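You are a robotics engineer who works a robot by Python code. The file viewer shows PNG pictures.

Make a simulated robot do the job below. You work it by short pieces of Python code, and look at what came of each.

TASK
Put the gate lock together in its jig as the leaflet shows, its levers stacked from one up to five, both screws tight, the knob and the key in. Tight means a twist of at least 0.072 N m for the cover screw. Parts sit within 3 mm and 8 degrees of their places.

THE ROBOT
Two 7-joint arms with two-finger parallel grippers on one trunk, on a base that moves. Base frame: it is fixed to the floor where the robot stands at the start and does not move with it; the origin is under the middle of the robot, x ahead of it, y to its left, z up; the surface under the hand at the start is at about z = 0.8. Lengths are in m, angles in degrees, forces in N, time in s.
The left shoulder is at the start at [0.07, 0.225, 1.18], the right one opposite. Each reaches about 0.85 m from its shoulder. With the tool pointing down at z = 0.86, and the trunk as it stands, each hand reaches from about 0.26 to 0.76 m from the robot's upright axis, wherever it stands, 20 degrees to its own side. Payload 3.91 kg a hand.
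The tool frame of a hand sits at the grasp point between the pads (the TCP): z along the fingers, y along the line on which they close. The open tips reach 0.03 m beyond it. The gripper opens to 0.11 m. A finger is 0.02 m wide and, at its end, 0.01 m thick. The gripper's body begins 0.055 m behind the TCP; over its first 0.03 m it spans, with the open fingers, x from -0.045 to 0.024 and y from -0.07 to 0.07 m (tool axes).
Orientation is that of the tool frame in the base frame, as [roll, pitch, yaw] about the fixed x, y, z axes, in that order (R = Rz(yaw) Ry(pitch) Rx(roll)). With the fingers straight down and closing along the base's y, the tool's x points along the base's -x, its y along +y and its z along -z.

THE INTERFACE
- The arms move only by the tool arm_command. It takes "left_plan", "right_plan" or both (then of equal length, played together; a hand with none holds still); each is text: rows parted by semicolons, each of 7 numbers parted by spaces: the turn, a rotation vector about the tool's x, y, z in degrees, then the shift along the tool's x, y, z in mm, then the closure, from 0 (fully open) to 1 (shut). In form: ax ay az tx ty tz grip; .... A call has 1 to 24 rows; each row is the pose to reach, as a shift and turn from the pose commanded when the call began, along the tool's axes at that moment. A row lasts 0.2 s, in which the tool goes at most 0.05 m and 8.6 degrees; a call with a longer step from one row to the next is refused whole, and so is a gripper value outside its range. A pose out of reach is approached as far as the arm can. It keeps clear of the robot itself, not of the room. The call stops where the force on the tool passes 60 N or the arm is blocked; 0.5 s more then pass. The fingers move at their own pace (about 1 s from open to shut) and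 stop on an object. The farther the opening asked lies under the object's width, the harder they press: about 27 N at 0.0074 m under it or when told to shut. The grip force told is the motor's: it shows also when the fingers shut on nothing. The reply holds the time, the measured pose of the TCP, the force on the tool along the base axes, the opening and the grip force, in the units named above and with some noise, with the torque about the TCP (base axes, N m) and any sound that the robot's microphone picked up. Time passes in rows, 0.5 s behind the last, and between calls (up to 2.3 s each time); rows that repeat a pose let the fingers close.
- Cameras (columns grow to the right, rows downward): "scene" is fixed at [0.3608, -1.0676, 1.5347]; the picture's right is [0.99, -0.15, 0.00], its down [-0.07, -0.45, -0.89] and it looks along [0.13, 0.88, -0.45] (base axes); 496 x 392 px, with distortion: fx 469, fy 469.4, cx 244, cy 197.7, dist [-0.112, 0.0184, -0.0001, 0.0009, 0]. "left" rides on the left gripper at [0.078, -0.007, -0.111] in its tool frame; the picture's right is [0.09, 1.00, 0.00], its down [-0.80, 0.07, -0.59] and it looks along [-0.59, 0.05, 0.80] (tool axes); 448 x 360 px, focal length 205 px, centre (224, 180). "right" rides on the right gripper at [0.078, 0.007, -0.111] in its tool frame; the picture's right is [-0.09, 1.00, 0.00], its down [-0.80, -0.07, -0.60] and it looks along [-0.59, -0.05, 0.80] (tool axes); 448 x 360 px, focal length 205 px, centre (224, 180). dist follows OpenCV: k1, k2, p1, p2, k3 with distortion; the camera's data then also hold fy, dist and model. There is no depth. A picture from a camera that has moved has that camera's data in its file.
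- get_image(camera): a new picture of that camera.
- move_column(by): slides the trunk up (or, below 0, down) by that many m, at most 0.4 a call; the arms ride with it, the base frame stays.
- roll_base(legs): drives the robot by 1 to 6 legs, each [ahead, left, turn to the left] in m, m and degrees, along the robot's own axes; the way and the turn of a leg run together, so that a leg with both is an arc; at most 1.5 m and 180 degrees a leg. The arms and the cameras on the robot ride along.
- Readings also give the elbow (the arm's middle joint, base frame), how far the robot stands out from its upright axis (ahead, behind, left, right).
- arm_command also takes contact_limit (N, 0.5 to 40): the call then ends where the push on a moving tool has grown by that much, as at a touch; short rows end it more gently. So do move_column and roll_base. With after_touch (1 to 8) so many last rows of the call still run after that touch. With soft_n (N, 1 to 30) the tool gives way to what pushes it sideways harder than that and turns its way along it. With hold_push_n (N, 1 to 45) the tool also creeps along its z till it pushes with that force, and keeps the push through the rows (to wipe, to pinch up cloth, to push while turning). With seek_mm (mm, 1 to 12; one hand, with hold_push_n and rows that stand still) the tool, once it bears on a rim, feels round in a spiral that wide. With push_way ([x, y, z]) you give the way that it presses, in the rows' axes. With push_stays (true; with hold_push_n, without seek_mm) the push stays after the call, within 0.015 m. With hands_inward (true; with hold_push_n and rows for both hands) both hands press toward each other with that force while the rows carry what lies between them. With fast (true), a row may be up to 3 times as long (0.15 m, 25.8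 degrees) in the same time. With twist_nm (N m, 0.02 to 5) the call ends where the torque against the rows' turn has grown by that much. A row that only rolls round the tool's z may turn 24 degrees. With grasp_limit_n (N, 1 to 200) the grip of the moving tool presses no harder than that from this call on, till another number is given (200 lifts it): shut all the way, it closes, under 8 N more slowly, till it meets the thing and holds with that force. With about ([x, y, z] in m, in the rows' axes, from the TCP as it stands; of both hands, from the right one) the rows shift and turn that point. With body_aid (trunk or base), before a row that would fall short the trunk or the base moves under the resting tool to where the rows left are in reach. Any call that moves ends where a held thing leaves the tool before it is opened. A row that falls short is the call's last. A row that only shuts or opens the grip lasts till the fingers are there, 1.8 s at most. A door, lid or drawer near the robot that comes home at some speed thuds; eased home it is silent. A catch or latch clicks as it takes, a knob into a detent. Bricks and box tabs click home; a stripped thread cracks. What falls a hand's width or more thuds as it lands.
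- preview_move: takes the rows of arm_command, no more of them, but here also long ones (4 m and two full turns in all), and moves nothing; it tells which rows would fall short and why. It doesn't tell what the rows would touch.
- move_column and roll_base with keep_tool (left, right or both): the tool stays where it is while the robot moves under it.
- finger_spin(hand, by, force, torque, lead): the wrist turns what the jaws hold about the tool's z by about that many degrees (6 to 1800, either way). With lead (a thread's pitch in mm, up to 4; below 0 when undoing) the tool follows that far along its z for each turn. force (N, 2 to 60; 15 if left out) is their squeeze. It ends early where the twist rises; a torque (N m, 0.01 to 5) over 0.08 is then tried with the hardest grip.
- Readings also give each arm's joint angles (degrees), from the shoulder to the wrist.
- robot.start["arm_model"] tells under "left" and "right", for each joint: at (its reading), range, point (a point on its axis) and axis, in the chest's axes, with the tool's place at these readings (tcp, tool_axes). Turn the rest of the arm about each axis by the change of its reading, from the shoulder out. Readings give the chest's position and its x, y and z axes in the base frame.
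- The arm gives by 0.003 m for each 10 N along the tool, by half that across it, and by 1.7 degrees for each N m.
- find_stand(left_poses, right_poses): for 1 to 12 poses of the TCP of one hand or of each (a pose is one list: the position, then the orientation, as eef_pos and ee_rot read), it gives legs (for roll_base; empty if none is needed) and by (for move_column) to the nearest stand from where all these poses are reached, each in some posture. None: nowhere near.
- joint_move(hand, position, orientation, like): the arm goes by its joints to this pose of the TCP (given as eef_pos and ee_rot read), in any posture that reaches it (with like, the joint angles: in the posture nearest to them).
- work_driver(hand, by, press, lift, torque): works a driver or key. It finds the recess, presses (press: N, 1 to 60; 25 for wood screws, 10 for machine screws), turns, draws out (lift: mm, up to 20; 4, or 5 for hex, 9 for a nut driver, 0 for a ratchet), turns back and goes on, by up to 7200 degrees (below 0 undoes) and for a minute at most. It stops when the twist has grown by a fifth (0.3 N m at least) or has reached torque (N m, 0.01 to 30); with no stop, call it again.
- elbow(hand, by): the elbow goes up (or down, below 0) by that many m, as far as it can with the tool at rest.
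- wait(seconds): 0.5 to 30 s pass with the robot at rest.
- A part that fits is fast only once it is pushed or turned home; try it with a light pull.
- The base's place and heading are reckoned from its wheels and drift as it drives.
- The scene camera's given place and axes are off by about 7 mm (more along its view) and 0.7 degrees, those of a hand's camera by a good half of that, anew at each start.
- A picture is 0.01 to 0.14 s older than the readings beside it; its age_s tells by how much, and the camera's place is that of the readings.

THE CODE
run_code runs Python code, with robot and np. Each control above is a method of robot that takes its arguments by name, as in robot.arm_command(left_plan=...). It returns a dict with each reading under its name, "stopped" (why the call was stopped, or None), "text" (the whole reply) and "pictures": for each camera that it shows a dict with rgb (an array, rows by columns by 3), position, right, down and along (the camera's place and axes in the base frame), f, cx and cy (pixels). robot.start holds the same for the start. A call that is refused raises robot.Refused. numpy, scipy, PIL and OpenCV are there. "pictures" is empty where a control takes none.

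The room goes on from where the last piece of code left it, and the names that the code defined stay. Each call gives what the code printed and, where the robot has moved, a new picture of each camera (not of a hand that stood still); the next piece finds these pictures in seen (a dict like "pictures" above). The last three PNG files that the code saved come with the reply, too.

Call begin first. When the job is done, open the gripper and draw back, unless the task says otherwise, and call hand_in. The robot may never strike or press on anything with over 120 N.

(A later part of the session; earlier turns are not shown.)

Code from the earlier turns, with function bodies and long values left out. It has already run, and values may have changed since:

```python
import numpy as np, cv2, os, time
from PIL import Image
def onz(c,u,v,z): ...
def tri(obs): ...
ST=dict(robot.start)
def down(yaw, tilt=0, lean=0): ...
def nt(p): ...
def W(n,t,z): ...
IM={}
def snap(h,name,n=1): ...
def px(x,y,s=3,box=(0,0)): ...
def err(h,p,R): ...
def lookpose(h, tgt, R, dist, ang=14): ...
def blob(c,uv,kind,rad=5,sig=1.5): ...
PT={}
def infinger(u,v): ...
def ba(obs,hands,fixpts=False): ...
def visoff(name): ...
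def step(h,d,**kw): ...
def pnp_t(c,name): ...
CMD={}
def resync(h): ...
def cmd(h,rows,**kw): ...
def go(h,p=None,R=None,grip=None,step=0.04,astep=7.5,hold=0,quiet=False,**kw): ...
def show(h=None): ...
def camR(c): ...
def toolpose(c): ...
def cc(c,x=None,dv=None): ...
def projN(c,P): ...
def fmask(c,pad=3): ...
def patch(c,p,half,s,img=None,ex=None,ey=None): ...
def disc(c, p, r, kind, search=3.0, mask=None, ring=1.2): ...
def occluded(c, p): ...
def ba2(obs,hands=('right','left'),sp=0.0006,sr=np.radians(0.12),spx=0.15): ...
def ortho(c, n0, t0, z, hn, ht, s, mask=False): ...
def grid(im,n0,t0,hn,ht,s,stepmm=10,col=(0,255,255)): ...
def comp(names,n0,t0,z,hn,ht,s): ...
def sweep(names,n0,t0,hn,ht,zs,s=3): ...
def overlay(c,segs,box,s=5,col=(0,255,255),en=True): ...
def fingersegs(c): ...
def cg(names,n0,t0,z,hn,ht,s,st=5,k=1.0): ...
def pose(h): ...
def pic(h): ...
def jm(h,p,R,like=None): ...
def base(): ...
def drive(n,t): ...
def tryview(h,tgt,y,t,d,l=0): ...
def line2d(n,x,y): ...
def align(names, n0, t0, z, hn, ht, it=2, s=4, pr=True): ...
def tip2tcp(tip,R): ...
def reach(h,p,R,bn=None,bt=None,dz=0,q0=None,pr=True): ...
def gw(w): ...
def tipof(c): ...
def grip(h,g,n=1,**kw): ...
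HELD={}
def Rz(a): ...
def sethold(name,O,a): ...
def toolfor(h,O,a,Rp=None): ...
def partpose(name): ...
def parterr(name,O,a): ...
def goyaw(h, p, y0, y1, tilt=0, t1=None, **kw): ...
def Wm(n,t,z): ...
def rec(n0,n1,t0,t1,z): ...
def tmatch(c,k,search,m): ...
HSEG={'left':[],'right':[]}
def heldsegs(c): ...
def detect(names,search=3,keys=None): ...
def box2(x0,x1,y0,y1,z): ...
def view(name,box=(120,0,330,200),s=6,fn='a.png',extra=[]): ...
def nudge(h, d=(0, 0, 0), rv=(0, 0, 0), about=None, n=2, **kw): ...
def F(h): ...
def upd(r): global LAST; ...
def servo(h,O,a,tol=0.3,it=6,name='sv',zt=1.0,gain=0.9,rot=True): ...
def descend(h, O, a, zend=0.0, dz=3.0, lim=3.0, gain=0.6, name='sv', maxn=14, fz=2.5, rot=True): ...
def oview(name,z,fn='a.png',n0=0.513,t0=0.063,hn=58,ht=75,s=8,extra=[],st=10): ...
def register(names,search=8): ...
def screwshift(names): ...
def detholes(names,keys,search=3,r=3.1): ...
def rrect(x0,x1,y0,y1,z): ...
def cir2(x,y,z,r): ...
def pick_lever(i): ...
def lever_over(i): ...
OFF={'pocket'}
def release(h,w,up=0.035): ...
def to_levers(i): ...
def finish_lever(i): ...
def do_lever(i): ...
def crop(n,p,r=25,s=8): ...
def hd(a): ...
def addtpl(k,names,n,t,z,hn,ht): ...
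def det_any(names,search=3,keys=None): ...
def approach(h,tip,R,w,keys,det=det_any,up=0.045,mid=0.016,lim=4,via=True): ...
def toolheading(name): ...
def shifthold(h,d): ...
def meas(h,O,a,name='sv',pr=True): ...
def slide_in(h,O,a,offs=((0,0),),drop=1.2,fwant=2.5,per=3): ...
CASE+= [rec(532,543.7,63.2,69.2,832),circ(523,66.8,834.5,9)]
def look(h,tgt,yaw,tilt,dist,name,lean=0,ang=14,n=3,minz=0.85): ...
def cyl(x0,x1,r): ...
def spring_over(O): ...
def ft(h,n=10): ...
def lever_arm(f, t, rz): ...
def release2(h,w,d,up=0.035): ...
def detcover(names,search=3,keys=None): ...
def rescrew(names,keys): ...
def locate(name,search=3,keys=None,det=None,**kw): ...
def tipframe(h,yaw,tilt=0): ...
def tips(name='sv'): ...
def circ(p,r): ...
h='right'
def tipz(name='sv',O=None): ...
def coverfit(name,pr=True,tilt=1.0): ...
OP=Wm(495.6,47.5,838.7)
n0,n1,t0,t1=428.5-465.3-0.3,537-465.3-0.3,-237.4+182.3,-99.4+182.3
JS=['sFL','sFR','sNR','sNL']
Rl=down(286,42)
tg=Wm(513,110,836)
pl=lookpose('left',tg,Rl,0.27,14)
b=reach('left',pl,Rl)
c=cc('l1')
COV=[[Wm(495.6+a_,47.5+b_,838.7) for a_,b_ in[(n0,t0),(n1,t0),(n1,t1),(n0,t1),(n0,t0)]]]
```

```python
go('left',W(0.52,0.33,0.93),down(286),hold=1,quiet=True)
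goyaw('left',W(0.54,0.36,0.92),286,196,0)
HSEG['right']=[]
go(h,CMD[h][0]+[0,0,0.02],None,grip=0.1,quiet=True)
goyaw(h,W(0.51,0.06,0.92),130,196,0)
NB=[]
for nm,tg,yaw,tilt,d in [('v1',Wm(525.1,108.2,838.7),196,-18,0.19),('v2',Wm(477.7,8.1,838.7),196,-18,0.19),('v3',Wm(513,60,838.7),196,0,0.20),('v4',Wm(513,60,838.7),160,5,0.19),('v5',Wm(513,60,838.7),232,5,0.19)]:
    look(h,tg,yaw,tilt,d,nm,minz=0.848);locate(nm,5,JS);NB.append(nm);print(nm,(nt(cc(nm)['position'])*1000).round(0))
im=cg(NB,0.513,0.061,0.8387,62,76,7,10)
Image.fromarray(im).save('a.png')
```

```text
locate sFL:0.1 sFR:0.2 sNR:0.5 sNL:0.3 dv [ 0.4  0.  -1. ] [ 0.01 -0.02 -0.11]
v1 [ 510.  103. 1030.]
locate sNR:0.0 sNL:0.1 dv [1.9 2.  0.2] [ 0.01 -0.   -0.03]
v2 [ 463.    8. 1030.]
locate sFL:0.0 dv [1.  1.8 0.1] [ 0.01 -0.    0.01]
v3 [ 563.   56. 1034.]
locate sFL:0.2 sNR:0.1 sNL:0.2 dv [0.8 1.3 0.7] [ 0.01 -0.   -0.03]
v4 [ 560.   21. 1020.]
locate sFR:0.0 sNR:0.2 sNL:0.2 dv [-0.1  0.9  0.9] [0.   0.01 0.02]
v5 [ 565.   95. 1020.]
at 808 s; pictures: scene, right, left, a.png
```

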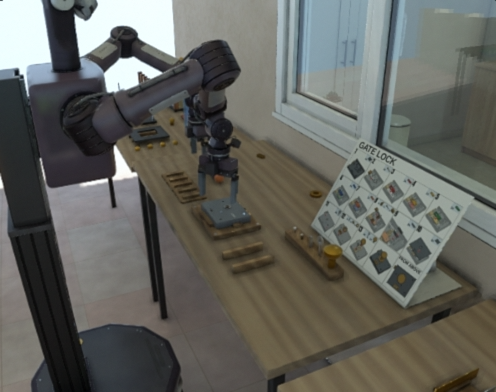

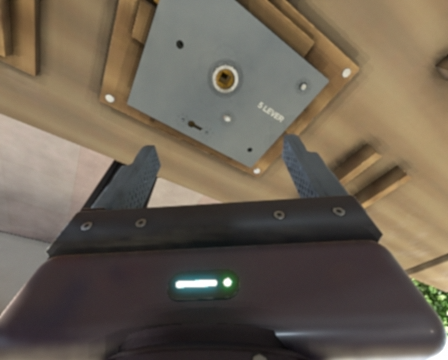

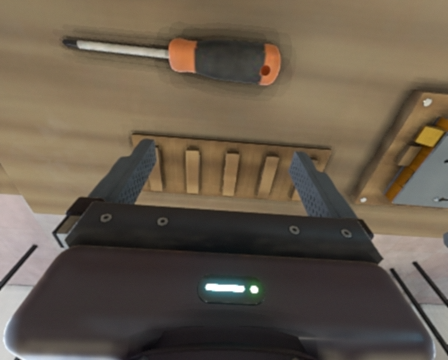

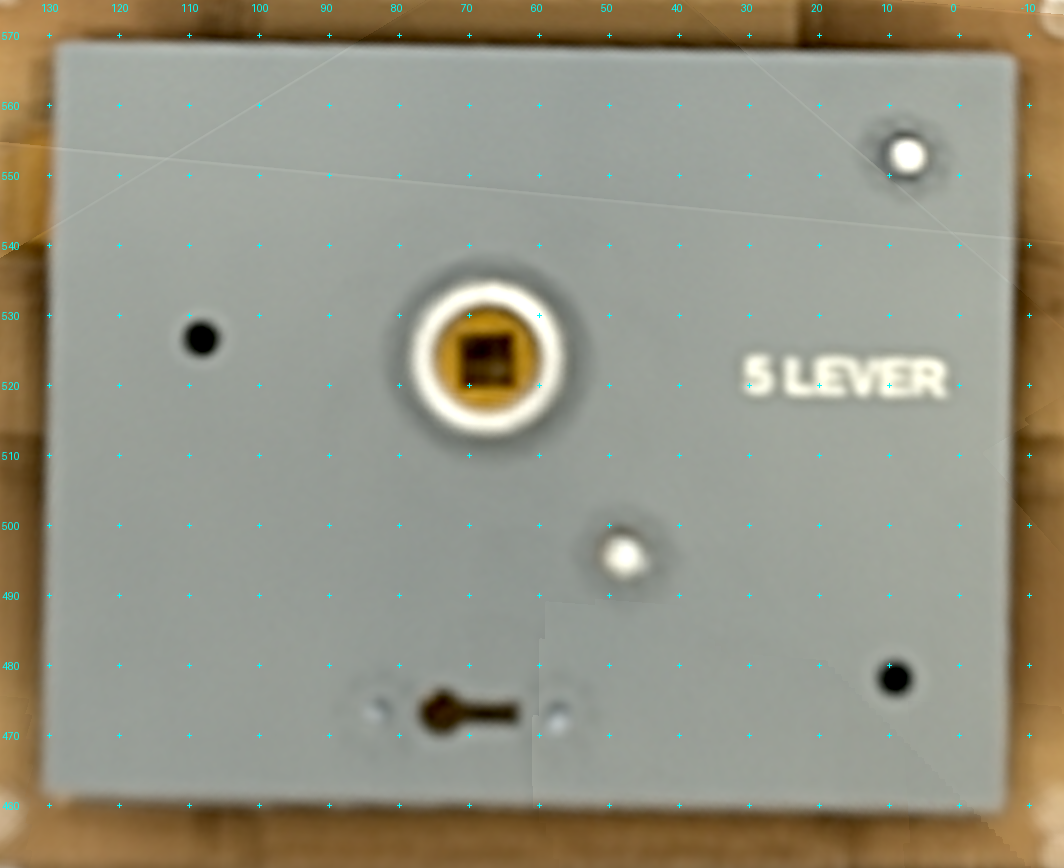

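```python
def holes(names,guess={'cL':(526.7,108.3),'cR':(478.2,9.2)},pr=True):
    out={}
    for k,(a_,b_) in guess.items():
        ps=[]
        for n in names:
            c=cc(n);b=disc(c,Wm(a_,b_,838.7),2.3,-1,3,fmask(c,1),ring=1.8)
            if b is not None and b[1]>12: ps.append(nt(b[2])[:2]*1000)
        if ps:
            out[k]=np.median(ps,0)
            if pr: print(k,out[k].round(2),'off',(out[k]-nt(PT['bL' if k=='cL' else 'bR'])[:2]*1000).round(2),'sd',np.std(ps,0).round(2),len(ps))
    return out
holes(NB)
print({k:(nt(PT[k])*1000).round(1) for k in JS+['bL','bR','stop1','stop2']})
print('far block z',sweep(NB,0.578,0.024,8,8,np.arange(0.815,0.84,0.001)),sweep(NB,0.578,0.100,8,10,np.arange(0.815,0.84,0.001)))
im=cg(NB,0.513,0.061,0.830,90,105,5,10)
Image.fromarray(im).save('a.png')
Image.fromarray(np.hstack([crop('v1',Wm(525.1,108.2,838.7),12,20),crop('v2',Wm(477.7,8.1,838.7),12,20)])).save('b.png')
```

```text
cL [526.59 108.24] off [1.52 0.02] sd [0.15 0.1 ] 5
cR [478.1   9.2] off [0.42 1.09] sd [0.2  0.12] 5
{'sFL': array([579.8, 150.7, 817.7]), 'sFR': array([580. , -27.7, 817.6]), 'sNR': array([446.1, -27.7, 817.5]), 'sNL': array([446.5, 150.9, 817.8]), 'bL': array([525.1, 108.2, 835.7]), 'bR': array([477.7,   8.1, 835.6]), 'stop1': array([548.6,  23. , 830.3]), 'stop2': array([523. ,  20.7, 830.3])}
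far block z (np.float64(0.829), np.float64(0.66)) (np.float64(0.84), np.float32(0.68))
at 808 s; pictures: a.png, b.png
```

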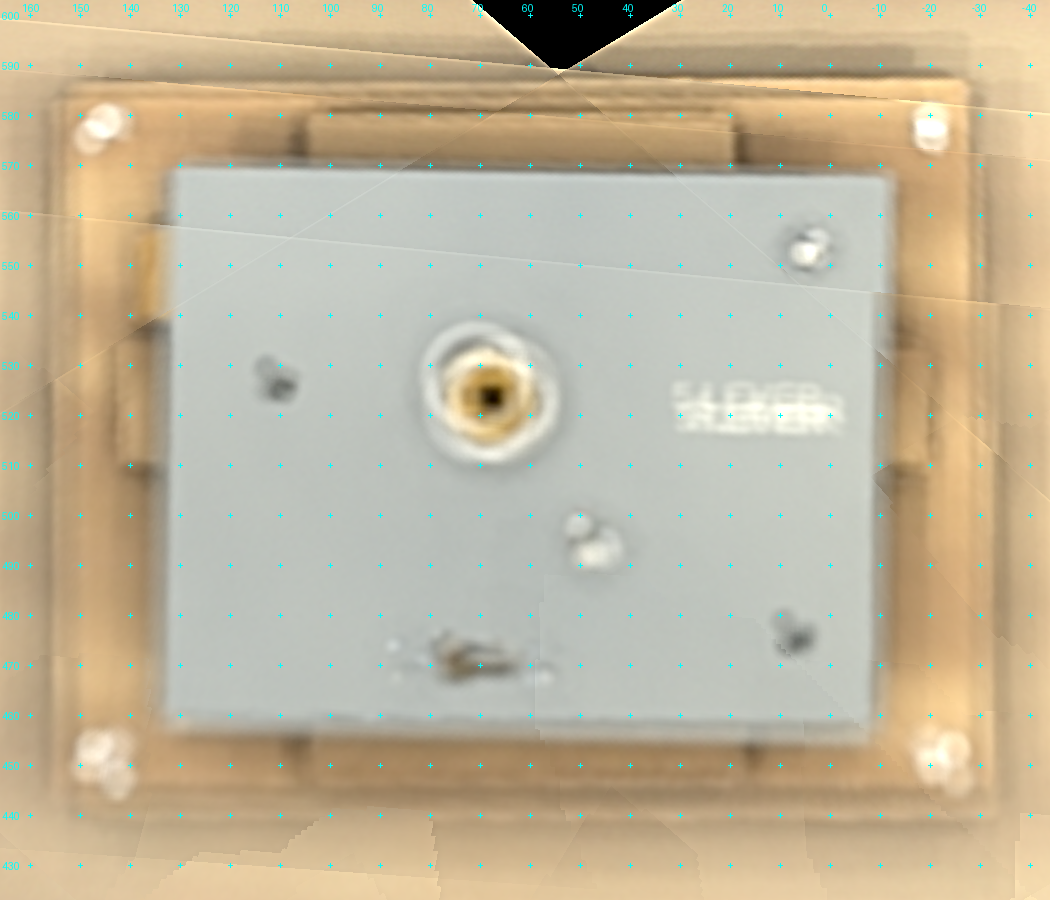

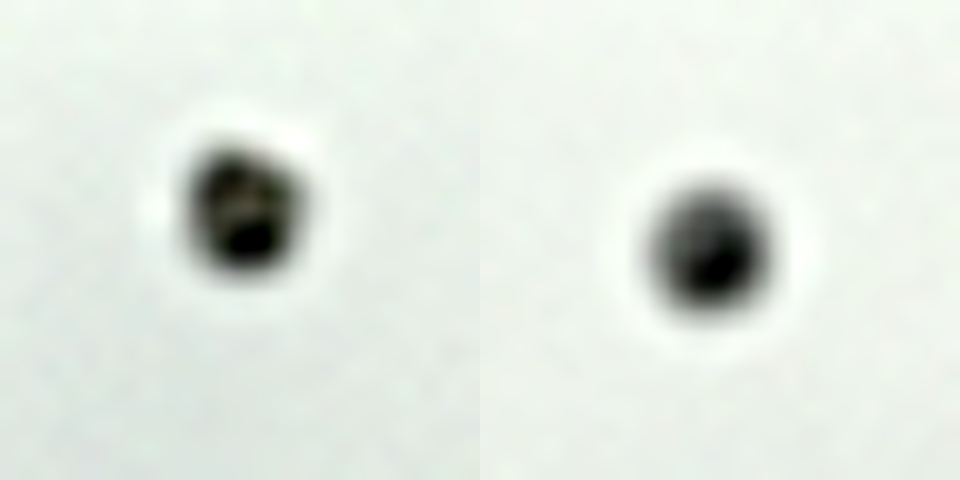

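```python
R=down(196)
go(h,tip2tcp(Wm(585,117,870),R),R,grip=gw(0.002),hold=3,quiet=True)
dv=approach(h,Wm(584,117,835),R,0.002,JS,det=None,via=False,mid=0.012)
def st_():
    snap(h,'sv',2);c=locate('sv',4,pr=False);o=holes(['sv'],pr=False)
    print('tip',(nt(tipof(c))*1000).round(1),'F',F(h),{k:(v-nt(PT['bL' if k=='cL' else 'bR'])[:2]*1000).round(2) for k,v in o.items()},ST['stopped'] or '')
    return nt(tipof(c))*1000
e=st_()
for i in range(14):
    nudge(h,Wm(-0.7 if e[0]<582 else -1.5,0,0),n=4);e=st_()
    if F(h)[0]>3.0: break
```

```text
locate sFL:0.2 sFR:0.2 dv [-1.8 -0.6  0.6] [-0.01  0.    0.04]
 tip err [  1.7  -0.  -12.4] [-0.7  0.5  0.1]
locate sFL:0.2 sFR:0.1 dv [-1.7 -1.6 -0.2] [0.01 0.01 0.07]
 tip err [-0.6  0.4  0.7] [-0.2 -0.2  0.4]
 tip err [ 0.2  0.1 -0.2] [-0.1 -0.2  0.5]
tip [583.8 116.8 835.2] F [-0.1 -0.2  0.5] {} 
tip [582.1 117.5 835.1] F [ 0.2 -0.  -0.1] {} 
tip [580.6 117.  836.5] F [ 0.1 -0.  -0.4] {} 
tip [580.1 117.3 836.4] F [ 0.   0.1 -0.2] {} 
tip [579.8 117.4 836.5] F [-0.3  0.1  0.3] {} 
tip [578.6 116.7 836.6] F [-0.2  0.3 -0.1] {} 
tip [578.1 117.6 837.1] F [ 0.4 -0.1 -0.3] {} 
tip [577.1 117.5 836.7] F [1.  0.1 0.4] {} 
tip [575.6 117.2 837.8] F [ 0.8 -0.2 -0.2] {} 
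tip [575.6 117.4 837. ] F [ 1.1 -0.2 -0.3] {} 
tip [575.5 117.4 836.9] F [ 1.3 -0.2 -0. ] {} 
tip [574.4 116.8 836.8] F [ 2.4  0.  -0.3] {} 
tip [574.3 116.8 836.8] F [ 2.5  0.3 -0.3] {} 
tip [574.2 116.3 836.9] F [ 3.3  0.4 -0.3] {}
at 824 s; pictures: scene, right
```

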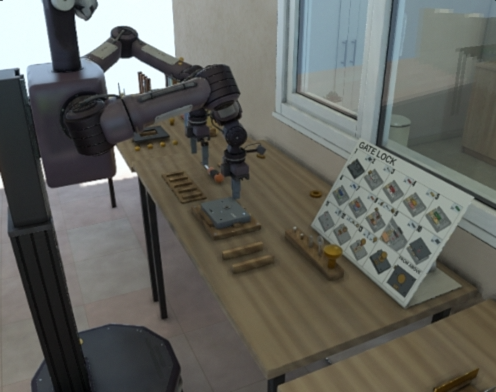

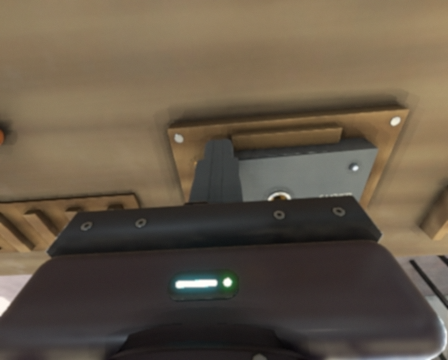

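```python
nudge(h,Wm(6,0,0),n=2);go(h,CMD[h][0]+[0,0,0.04],None,quiet=True)
go(h,None,None,grip=0.1,hold=2,quiet=True)
def survey():
    NB=[]
    for nm,tg,yaw,tilt,d in [('v1',Wm(525.1,108.2,838.7),196,-13.5,0.19),('v2',Wm(477.7,8.1,838.7),196,-13.5,0.19),('v4',Wm(513,60,838.7),160,5,0.19),('v5',Wm(513,60,838.7),232,5,0.19)]:
        look(h,tg,yaw,tilt,d,nm,minz=0.848);locate(nm,5,JS);NB.append(nm)
    holes(NB,{'cL':(525,108.2),'cR':(477.7,8.1)})
    Image.fromarray(cg(NB,0.513,0.061,0.8387,62,76,7,10)).save('a.png')
    Image.fromarray(np.hstack([crop('v1',Wm(525.1,108.2,838.7),12,20),crop('v2',Wm(477.7,8.1,838.7),12,20)])).save('b.png')
    return NB
NB=survey()
```

```text
locate sFL:0.1 sFR:0.1 sNR:0.3 sNL:0.0 dv [ 0.6 -0.2 -0.5] [ 0.01 -0.01 -0.11]
locate sNR:0.1 sNL:0.2 dv [0.6 1.4 0.5] [0.02 0.   0.04]
locate sFL:0.1 sNR:0.1 sNL:0.1 dv [ 0.8  1.  -0.6] [ 0.   -0.   -0.05]
locate sFR:0.2 sNR:0.2 sNL:0.1 dv [0.8 1.9 0.4] [ 0.01 -0.01 -0.02]
cL [523.62 108.27] off [-1.45  0.05] sd [0.06 0.1 ] 4
cR [478.36   7.42] off [ 0.68 -0.69] sd [0.15 0.11] 4
at 834 s; pictures: scene, right, a.png, b.png
```

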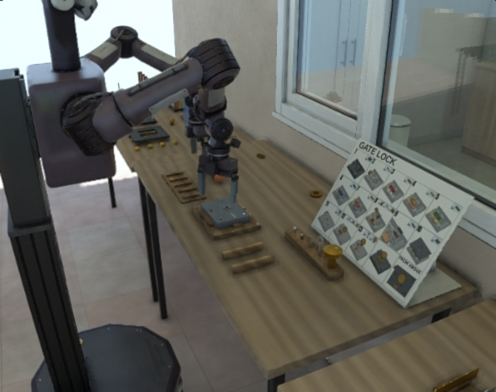

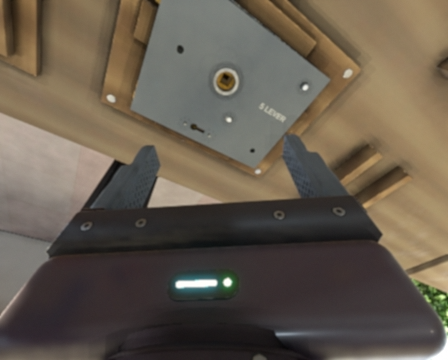

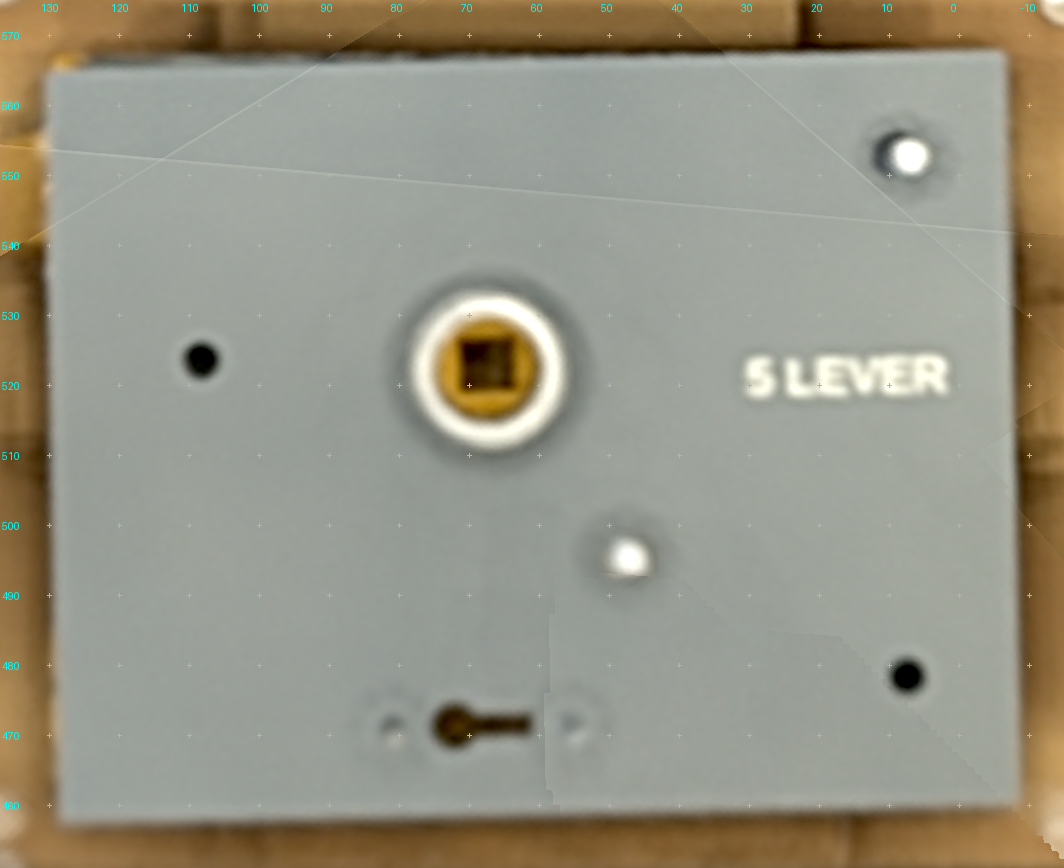

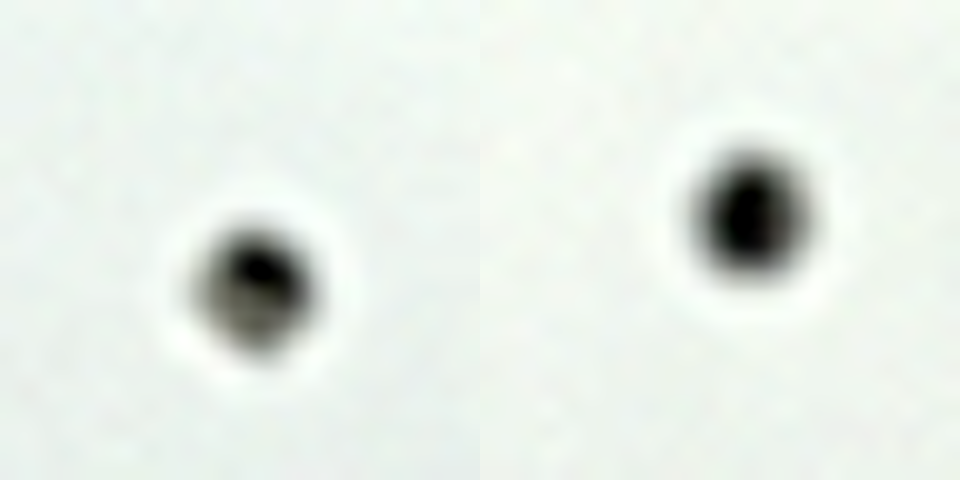

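```python
def st_():
    snap(h,'sv',3);c=locate('sv',4,pr=False);o=holes(['sv'],{'cL':(525,108.2),'cR':(477.7,8.1)},pr=False)
    o={k:(v-nt(PT['bL' if k=='cL' else 'bR'])[:2]*1000).round(2) for k,v in o.items()}
    print('tip',(nt(tipof(c))*1000).round(1),'F',F(h),o,ST['stopped'] or '')
    return nt(tipof(c))*1000,o
R=down(196)
go(h,tip2tcp(Wm(443,117,870),R),R,grip=gw(0.002),hold=3,quiet=True)
dv=approach(h,Wm(444,117,836),R,0.002,JS,det=None,via=False,mid=0.012)
e,o=st_()
view('sv',(100,0,448,210),3);
```

```text
locate sNR:0.3 sNL:0.3 dv [ 1.4 -0.   0.9] [-0.03 -0.01  0.02]
 tip err [ -0.9  -0.5 -12.1] [ 0.3 -0.8 -0.7]
locate sNR:0.1 sNL:0.1 dv [0.8 0.3 0.4] [-0.01 -0.01  0.01]
 tip err [ 0.3 -0.5 -2.2] [-0.2  0.3 -0.8]
 tip err [-0.1  0.1  0.3] [-0.2  0.9 -0.1]
tip [444.2 117.  835.8] F [-0.2  0.9 -0.1] {'cL': array([-1.96,  0.4 ]), 'cR': array([0.6 , 0.12])}
at 838 s; pictures: scene, right, a.png
```

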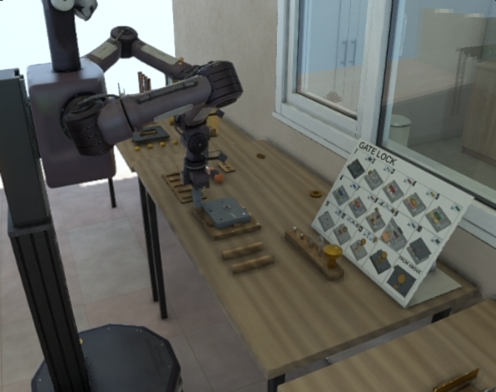

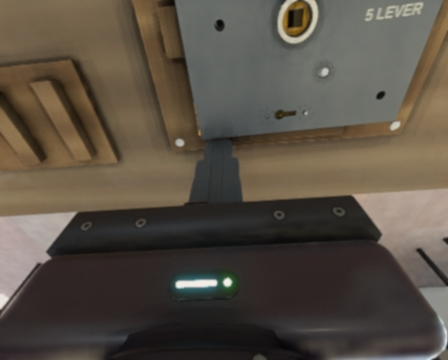

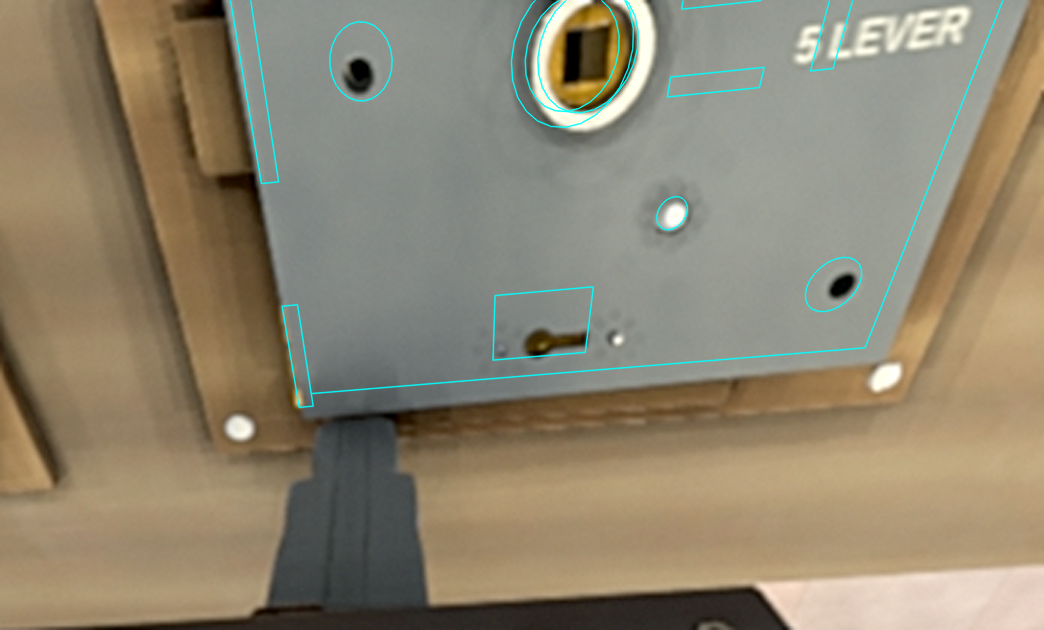

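```python
ref=np.mean([st_()[1]['cL'] for i in range(2)],0)
for i in range(22):
    nudge(h,Wm(1.0 if e[0]<446.5 else 0.35,0,np.clip(835.8-e[2],-0.4,0.4)*0.5),n=4);e,o=st_()
    if F(h)[0]<-3.0 or o['cL'][0]-ref[0]>1.15: break
nudge(h,Wm(-4,0,0),n=3);st_()
```

```text
tip [444.2 117.  835.8] F [-0.2  0.9 -0.1] {'cL': array([-1.96,  0.4 ]), 'cR': array([0.62, 0.11])} 
tip [444.2 117.  835.8] F [-0.2  0.9 -0.1] {'cL': array([-1.96,  0.4 ]), 'cR': array([0.61, 0.12])} 
tip [444.8 117.2 835.8] F [0.2 0.1 0.2] {'cL': array([-2.01,  0.37]), 'cR': array([0.49, 0.04])} 
tip [445.7 117.6 835.8] F [-0.   0.1  0.2] {'cL': array([-2.2 ,  0.34]), 'cR': array([0.42, 0.09])} 
tip [446.7 117.4 835.6] F [-0.4 -0.2 -0.1] {'cL': array([-1.8,  0.1]), 'cR': array([ 0.65, -0.15])} 
tip [447.6 117.9 835.6] F [-0.5  0.2  0.4] {'cL': array([-1.01,  0.14]), 'cR': array([0.98, 0.16])} 
tip [447.5 117.9 835.6] F [-0.3  0.1 -0.3] {'cL': array([-1.05,  0.14]), 'cR': array([0.85, 0.2 ])} 
tip [447.5 117.9 835.6] F [-0.  -0.1 -0.4] {'cL': array([-1.05,  0.13]), 'cR': array([0.86, 0.22])} 
tip [447.8 117.6 835.7] F [-0.6  0.5  0. ] {'cL': array([-0.78,  0.06]), 'cR': array([1.01, 0.12])} 
tip [444.  117.4 835.1] F [ 0.6 -0.2  0.2] {'cL': array([-0.8 ,  0.26]), 'cR': array([0.91, 0.4 ])}
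at 845 s; pictures: scene
```

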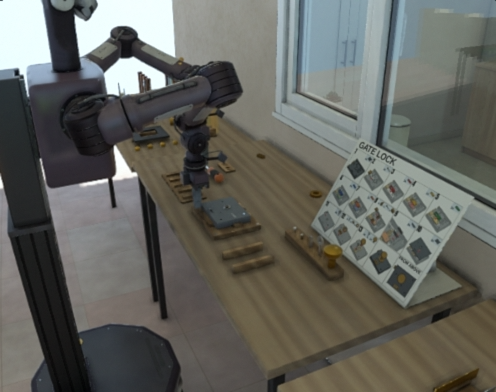

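```python
go(h,CMD[h][0]+[0,0,0.04],None,quiet=True)
go(h,None,None,grip=0.1,hold=2,quiet=True)
NB=survey()
```

```text
locate sFL:0.1 sNR:0.1 sNL:0.1 dv [-0.3 -0.4 -0.4] [-0.    0.    0.02]
locate sNR:0.1 sNL:0.1 dv [0.7 1.2 0. ] [ 0.   -0.   -0.05]
locate sFL:0.0 sNR:0.0 sNL:0.0 dv [ 0.7  1.2 -0.1] [ 0.01 -0.    0.01]
locate sFR:0.0 sNR:0.0 sNL:0.1 dv [ 1.2  0.9 -0.4] [ 0.   -0.   -0.01]
cL [524.47 108.08] off [-0.6  -0.14] sd [0.09 0.18] 4
cR [478.54   7.75] off [ 0.86 -0.35] sd [0.1  0.12] 4
at 855 s; pictures: scene, right, a.png, b.png
```

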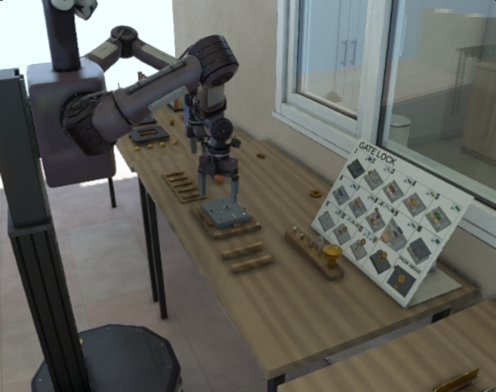

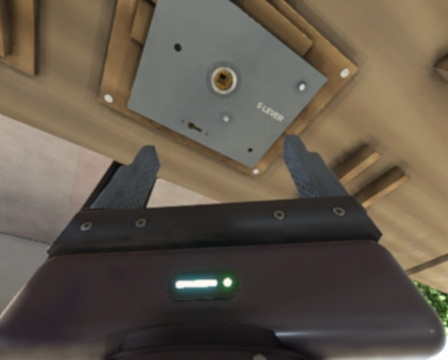

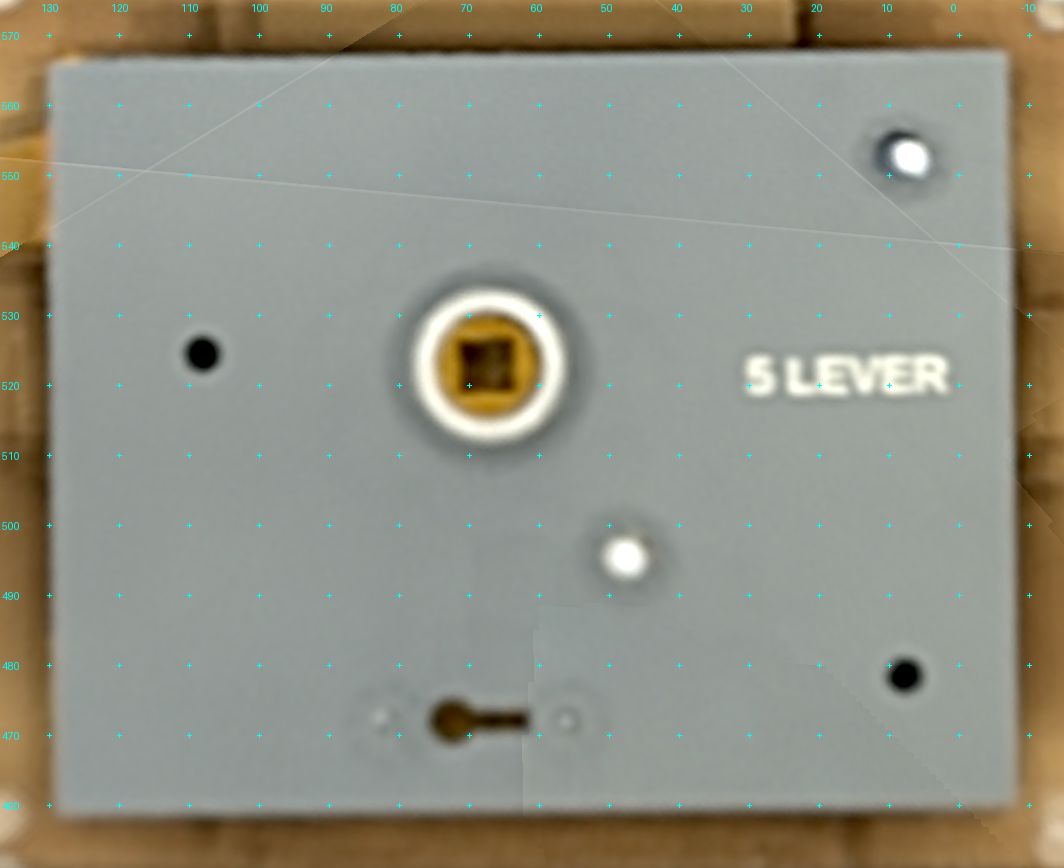

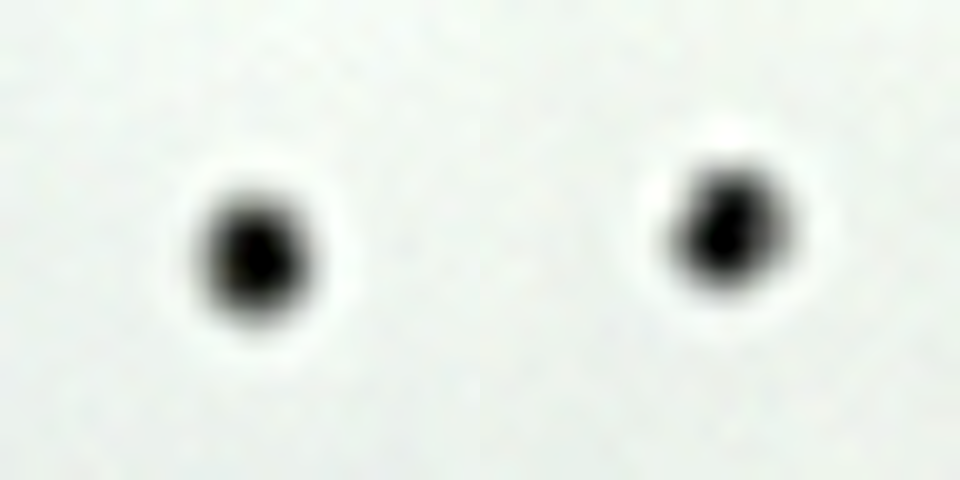

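```python
go(h,W(0.56,-0.05,0.95),down(196),quiet=True)
RK=[]
for nm,tg,yaw,tilt,d in [('k1',Wm(685,-150,835),196,0,0.21),('k2',Wm(685,-150,835),150,10,0.21),('k3',Wm(685,-150,835),106,15,0.21),('k4',Wm(685,-150,835),240,10,0.21)]:
    R=down(yaw,tilt);p=lookpose(h,tg,R,d,14);print(nm,nt(p).round(3));reach(h,p,R,q0=[95,60,-110,105,-72,0])
look(h,Wm(685,-190,835),196,0,0.24,'k0',minz=0.89)
Image.fromarray(IM['k0']['rgb'][:220]).resize((448*3,220*3),Image.BICUBIC).save('a.png');show(h)
```

```text
k1 [ 0.658 -0.143  0.928]
   right err 0 margin 11 [ 104.   31. -120.   68.  -73.   19.  -54.]
k2 [ 0.683 -0.137  0.931]
   right err 0 margin 9 [ 101.   19. -129.   45.  -75.   41.  -19.]
k3 [ 0.692 -0.148  0.932]
   right err 0 margin 14 [  99.   31. -117.   52.  -70.   33.   25.]
k4 [ 0.672 -0.152  0.931]
   right err 0 margin 5 [ 103.   16. -132.   49.  -79.   32. -105.]
right nt [ 0.6651 -0.1807  0.955 ] yaw 196.0 z [-0.    -0.002 -1.   ] F [-0.5 -0.8  1. ] T [-0.02, -0.01, -0.03] w 0.099 gf 0.1 q [ 111   32 -130   68  -70   27  -56] | stop None
at 859 s; pictures: scene, right, a.png
```

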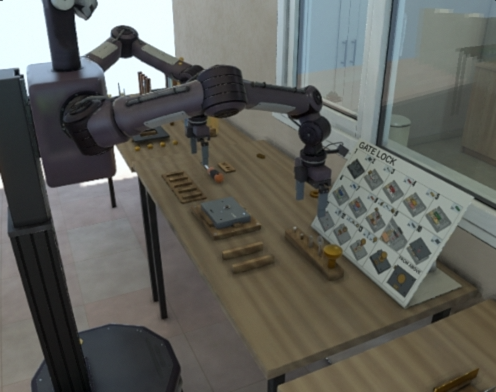

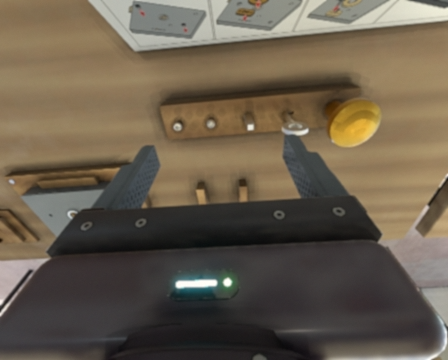

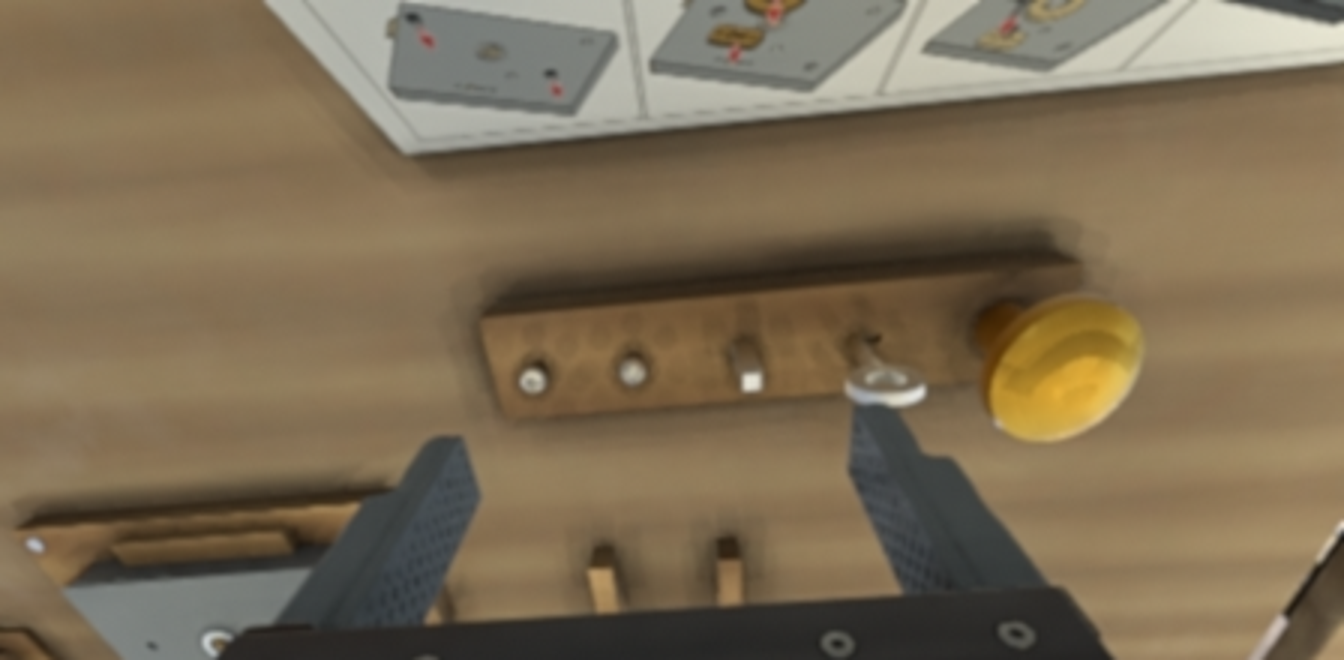

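```python
RK=['k0']
go(h,None,None,grip=0.0,quiet=True)
for nm,tg,yaw,tilt,d in [('k1',Wm(685,-150,835),196,0,0.195),('k2',Wm(685,-160,835),160,10,0.20),('k3',Wm(685,-150,835),230,10,0.195)]:
    look(h,tg,yaw,tilt,d,nm,minz=0.875);RK.append(nm);show(h)
ims=[crop(n,Wm(685,-160,835),60,4) for n in RK]
Image.fromarray(np.vstack([np.hstack(ims[:2]),np.hstack(ims[2:])])).save('a.png')
for n in RK: print(n,(nt(cc(n)['position'])*1000).round(0))
c=cc('k0')
for nm,uv in [('s1',px(533,379)),('s2',px(632,371)),('sp',px(751,381)),('key',px(886,395)),('knob',px(1065,368))]:
    print(nm,[(nt(onz(c,*uv,z))*1000).round(1) for z in(0.83,0.85,0.87)])
```

```text
right nt [ 0.6529 -0.142   0.9135] yaw 195.9 z [-0.    -0.003 -1.   ] F [-0.1 -0.7  0. ] T [0.02, 0.03, 0.01] w 0.1097 gf 0.1 q [ 106   31 -128   72  -66   22  -49] | stop None
right nt [ 0.6788 -0.145   0.9228] yaw 160.2 z [-0.138  0.108 -0.984] F [ 0.6 -0.3  0. ] T [-0.02, 0.01, -0.02] w 0.1097 gf 0.0 q [  99   20 -126   44  -78   38  -32] | stop None
right nt [ 0.6667 -0.1523  0.9166] yaw 230.1 z [-0.144 -0.097 -0.985] F [ 0.   0.1 -0.2] T [0.0, -0.02, 0.0] w 0.1097 gf 0.1 q [ 105   16 -141   54  -70   39  -89] | stop None
k0 [ 741. -190. 1068.]
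k1 [ 730. -151. 1026.]
k2 [ 749. -210. 1020.]
k3 [ 751. -107. 1014.]
s1 [array([ 651.4, -127. ,  830. ]), array([ 659. , -132.3,  850. ]), array([ 666.6, -137.6,  870. ])]
s2 [array([ 651.2, -167.1,  830. ]), array([ 658.8, -169.1,  850. ]), array([ 666.4, -171. ,  870. ])]
sp [array([ 642.9, -214.5,  830. ]), array([ 651.2, -212.5,  850. ]), array([ 659.5, -210.4,  870. ])]
key [array([ 632. , -269.8,  830. ]), array([ 641.2, -263. ,  850. ]), array([ 650.4, -256.3,  870. ])]
knob [array([ 637.4, -339.9,  830. ]), array([ 646.1, -327.3,  850. ]), array([ 654.9, -314.7,  870. ])]
at 864 s; pictures: scene, right, a.png
```

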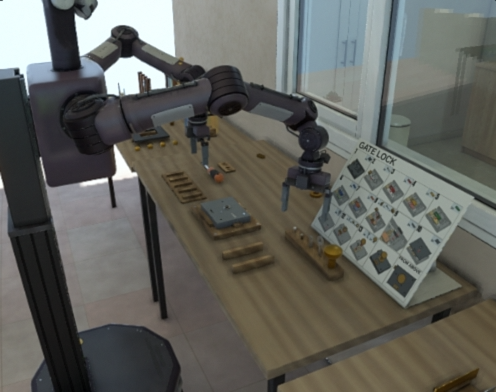

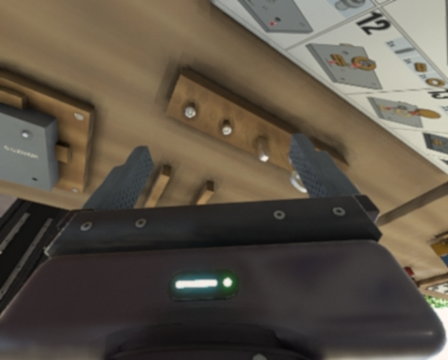

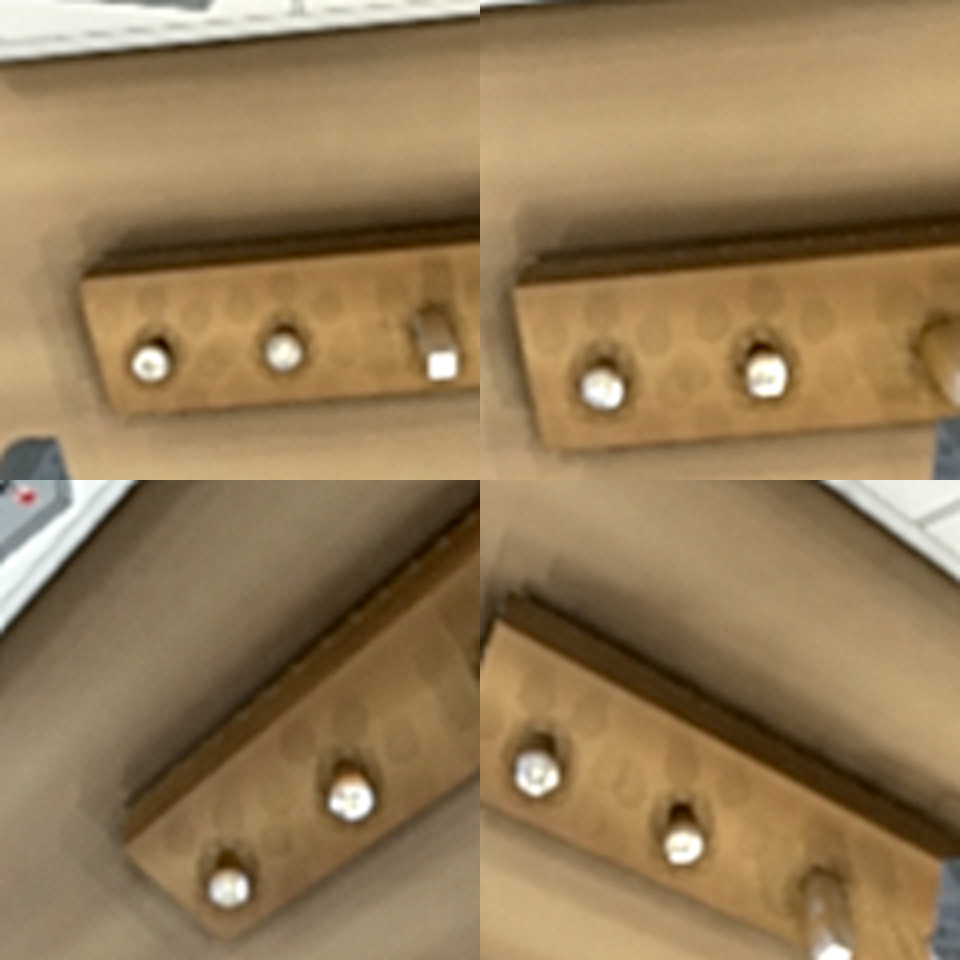

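```python
def blob(n,p,r=4.0,search=8,sign=1):
    c=cc(n);b=disc(c,p,r,sign,search,fmask(c,1),ring=1.8);return b
for nm,g in [('s1',Wm(652,-127,832)),('s2',Wm(652,-167,832))]:
    ob=[(cc(n),*blob(n,g)[0]) for n in RK if blob(n,g) is not None]
    p,res=tri(ob);print(nm,(nt(p)*1000).round(1),res);PT[nm.replace('s','w')]=p;OFF.add(nm.replace('s','w'))
print('rack top',sweep(RK,0.672,-0.112,6,6,np.arange(0.805,0.83,0.001)),sweep(RK,0.635,-0.112,6,6,np.arange(0.805,0.83,0.001)))
Rs=down(16,40);tg=Wm(652,-147,830);p=lookpose(h,tg,Rs,0.205,14);print(nt(p),nt(p+Rs.apply([0,0,0.03])));reach(h,p,Rs,q0=[95,60,-110,105,-72,0]);reach(h,p,Rs,q0=[60,60,-60,105,0,0])
```

```text
s1 [ 653.  -129.4  835.6] [array([0.6, 0.4]), array([-0.8,  0.5]), array([-0.4, -0.1]), array([ 0.8, -0.3])]
s2 [ 653.5 -168.9  837.6] [array([ 0.7, -0.4]), array([-1. ,  0.5]), array([-0.4, -0.3]), array([0.2, 0.6])]
rack top (np.float64(0.821), np.float32(0.89)) (np.float64(0.829), np.float32(0.86))
[ 0.6173 -0.154   0.9156] [ 0.6365 -0.154   0.8926]
   right err 0 margin 31 [ 58.  68. -69. 113. -49. -38. 115.]
   right err 0 margin 31 [ 50.  67. -60. 113. -51. -39. 113.]
at 864 s; pictures: none, as the robot has not moved
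```

```python
go(h,W(0.62,-0.15,0.94),down(230),quiet=True)
goyaw(h,W(0.60,-0.15,0.94),230,16,0)
look(h,Wm(652,-147,830),16,40,0.195,'k4',minz=0.875);show(h)
look(h,Wm(652,-200,840),16,48,0.2,'k5',minz=0.885);show(h)
look(h,Wm(652,-280,845),16,48,0.21,'k6',minz=0.885);show(h)
def up(im): return im[::-1,::-1]
Image.fromarray(np.vstack([up(overlay('k4',[],(150,80,320,170),8)),up(overlay('k6',[],(120,70,330,190),6.477))[:,:1360]])).save('a.png')
Image.fromarray(up(overlay('k5',[],(110,70,340,190),6))).save('b.png')
```

```text
right nt [ 0.6268 -0.1551  0.9107] yaw 15.8 z [ 0.641  0.001 -0.767] F [-0.8 -0.2  0.8] T [0.0, -0.01, 0.02] w 0.1097 gf 0.2 q [ 103   63 -123  112  -38  -30  128] | stop None
right nt [ 0.6107 -0.2068  0.9199] yaw 16.1 z [ 0.744 -0.001 -0.668] F [-1.   0.1  0.4] T [-0.01, 0.01, -0.01] w 0.1097 gf 0.0 q [ 102   78 -126  117  -23  -32  110] | stop None
right nt [ 0.6017 -0.2849  0.9275] yaw 16.0 z [ 0.743 -0.    -0.669] F [-0.8  0.3  0.7] T [-0.01, -0.01, -0.03] w 0.1097 gf 0.1 q [ 103   90 -123  113  -24  -21   99] | stop None
at 876 s; pictures: scene, right, a.png, b.png
```

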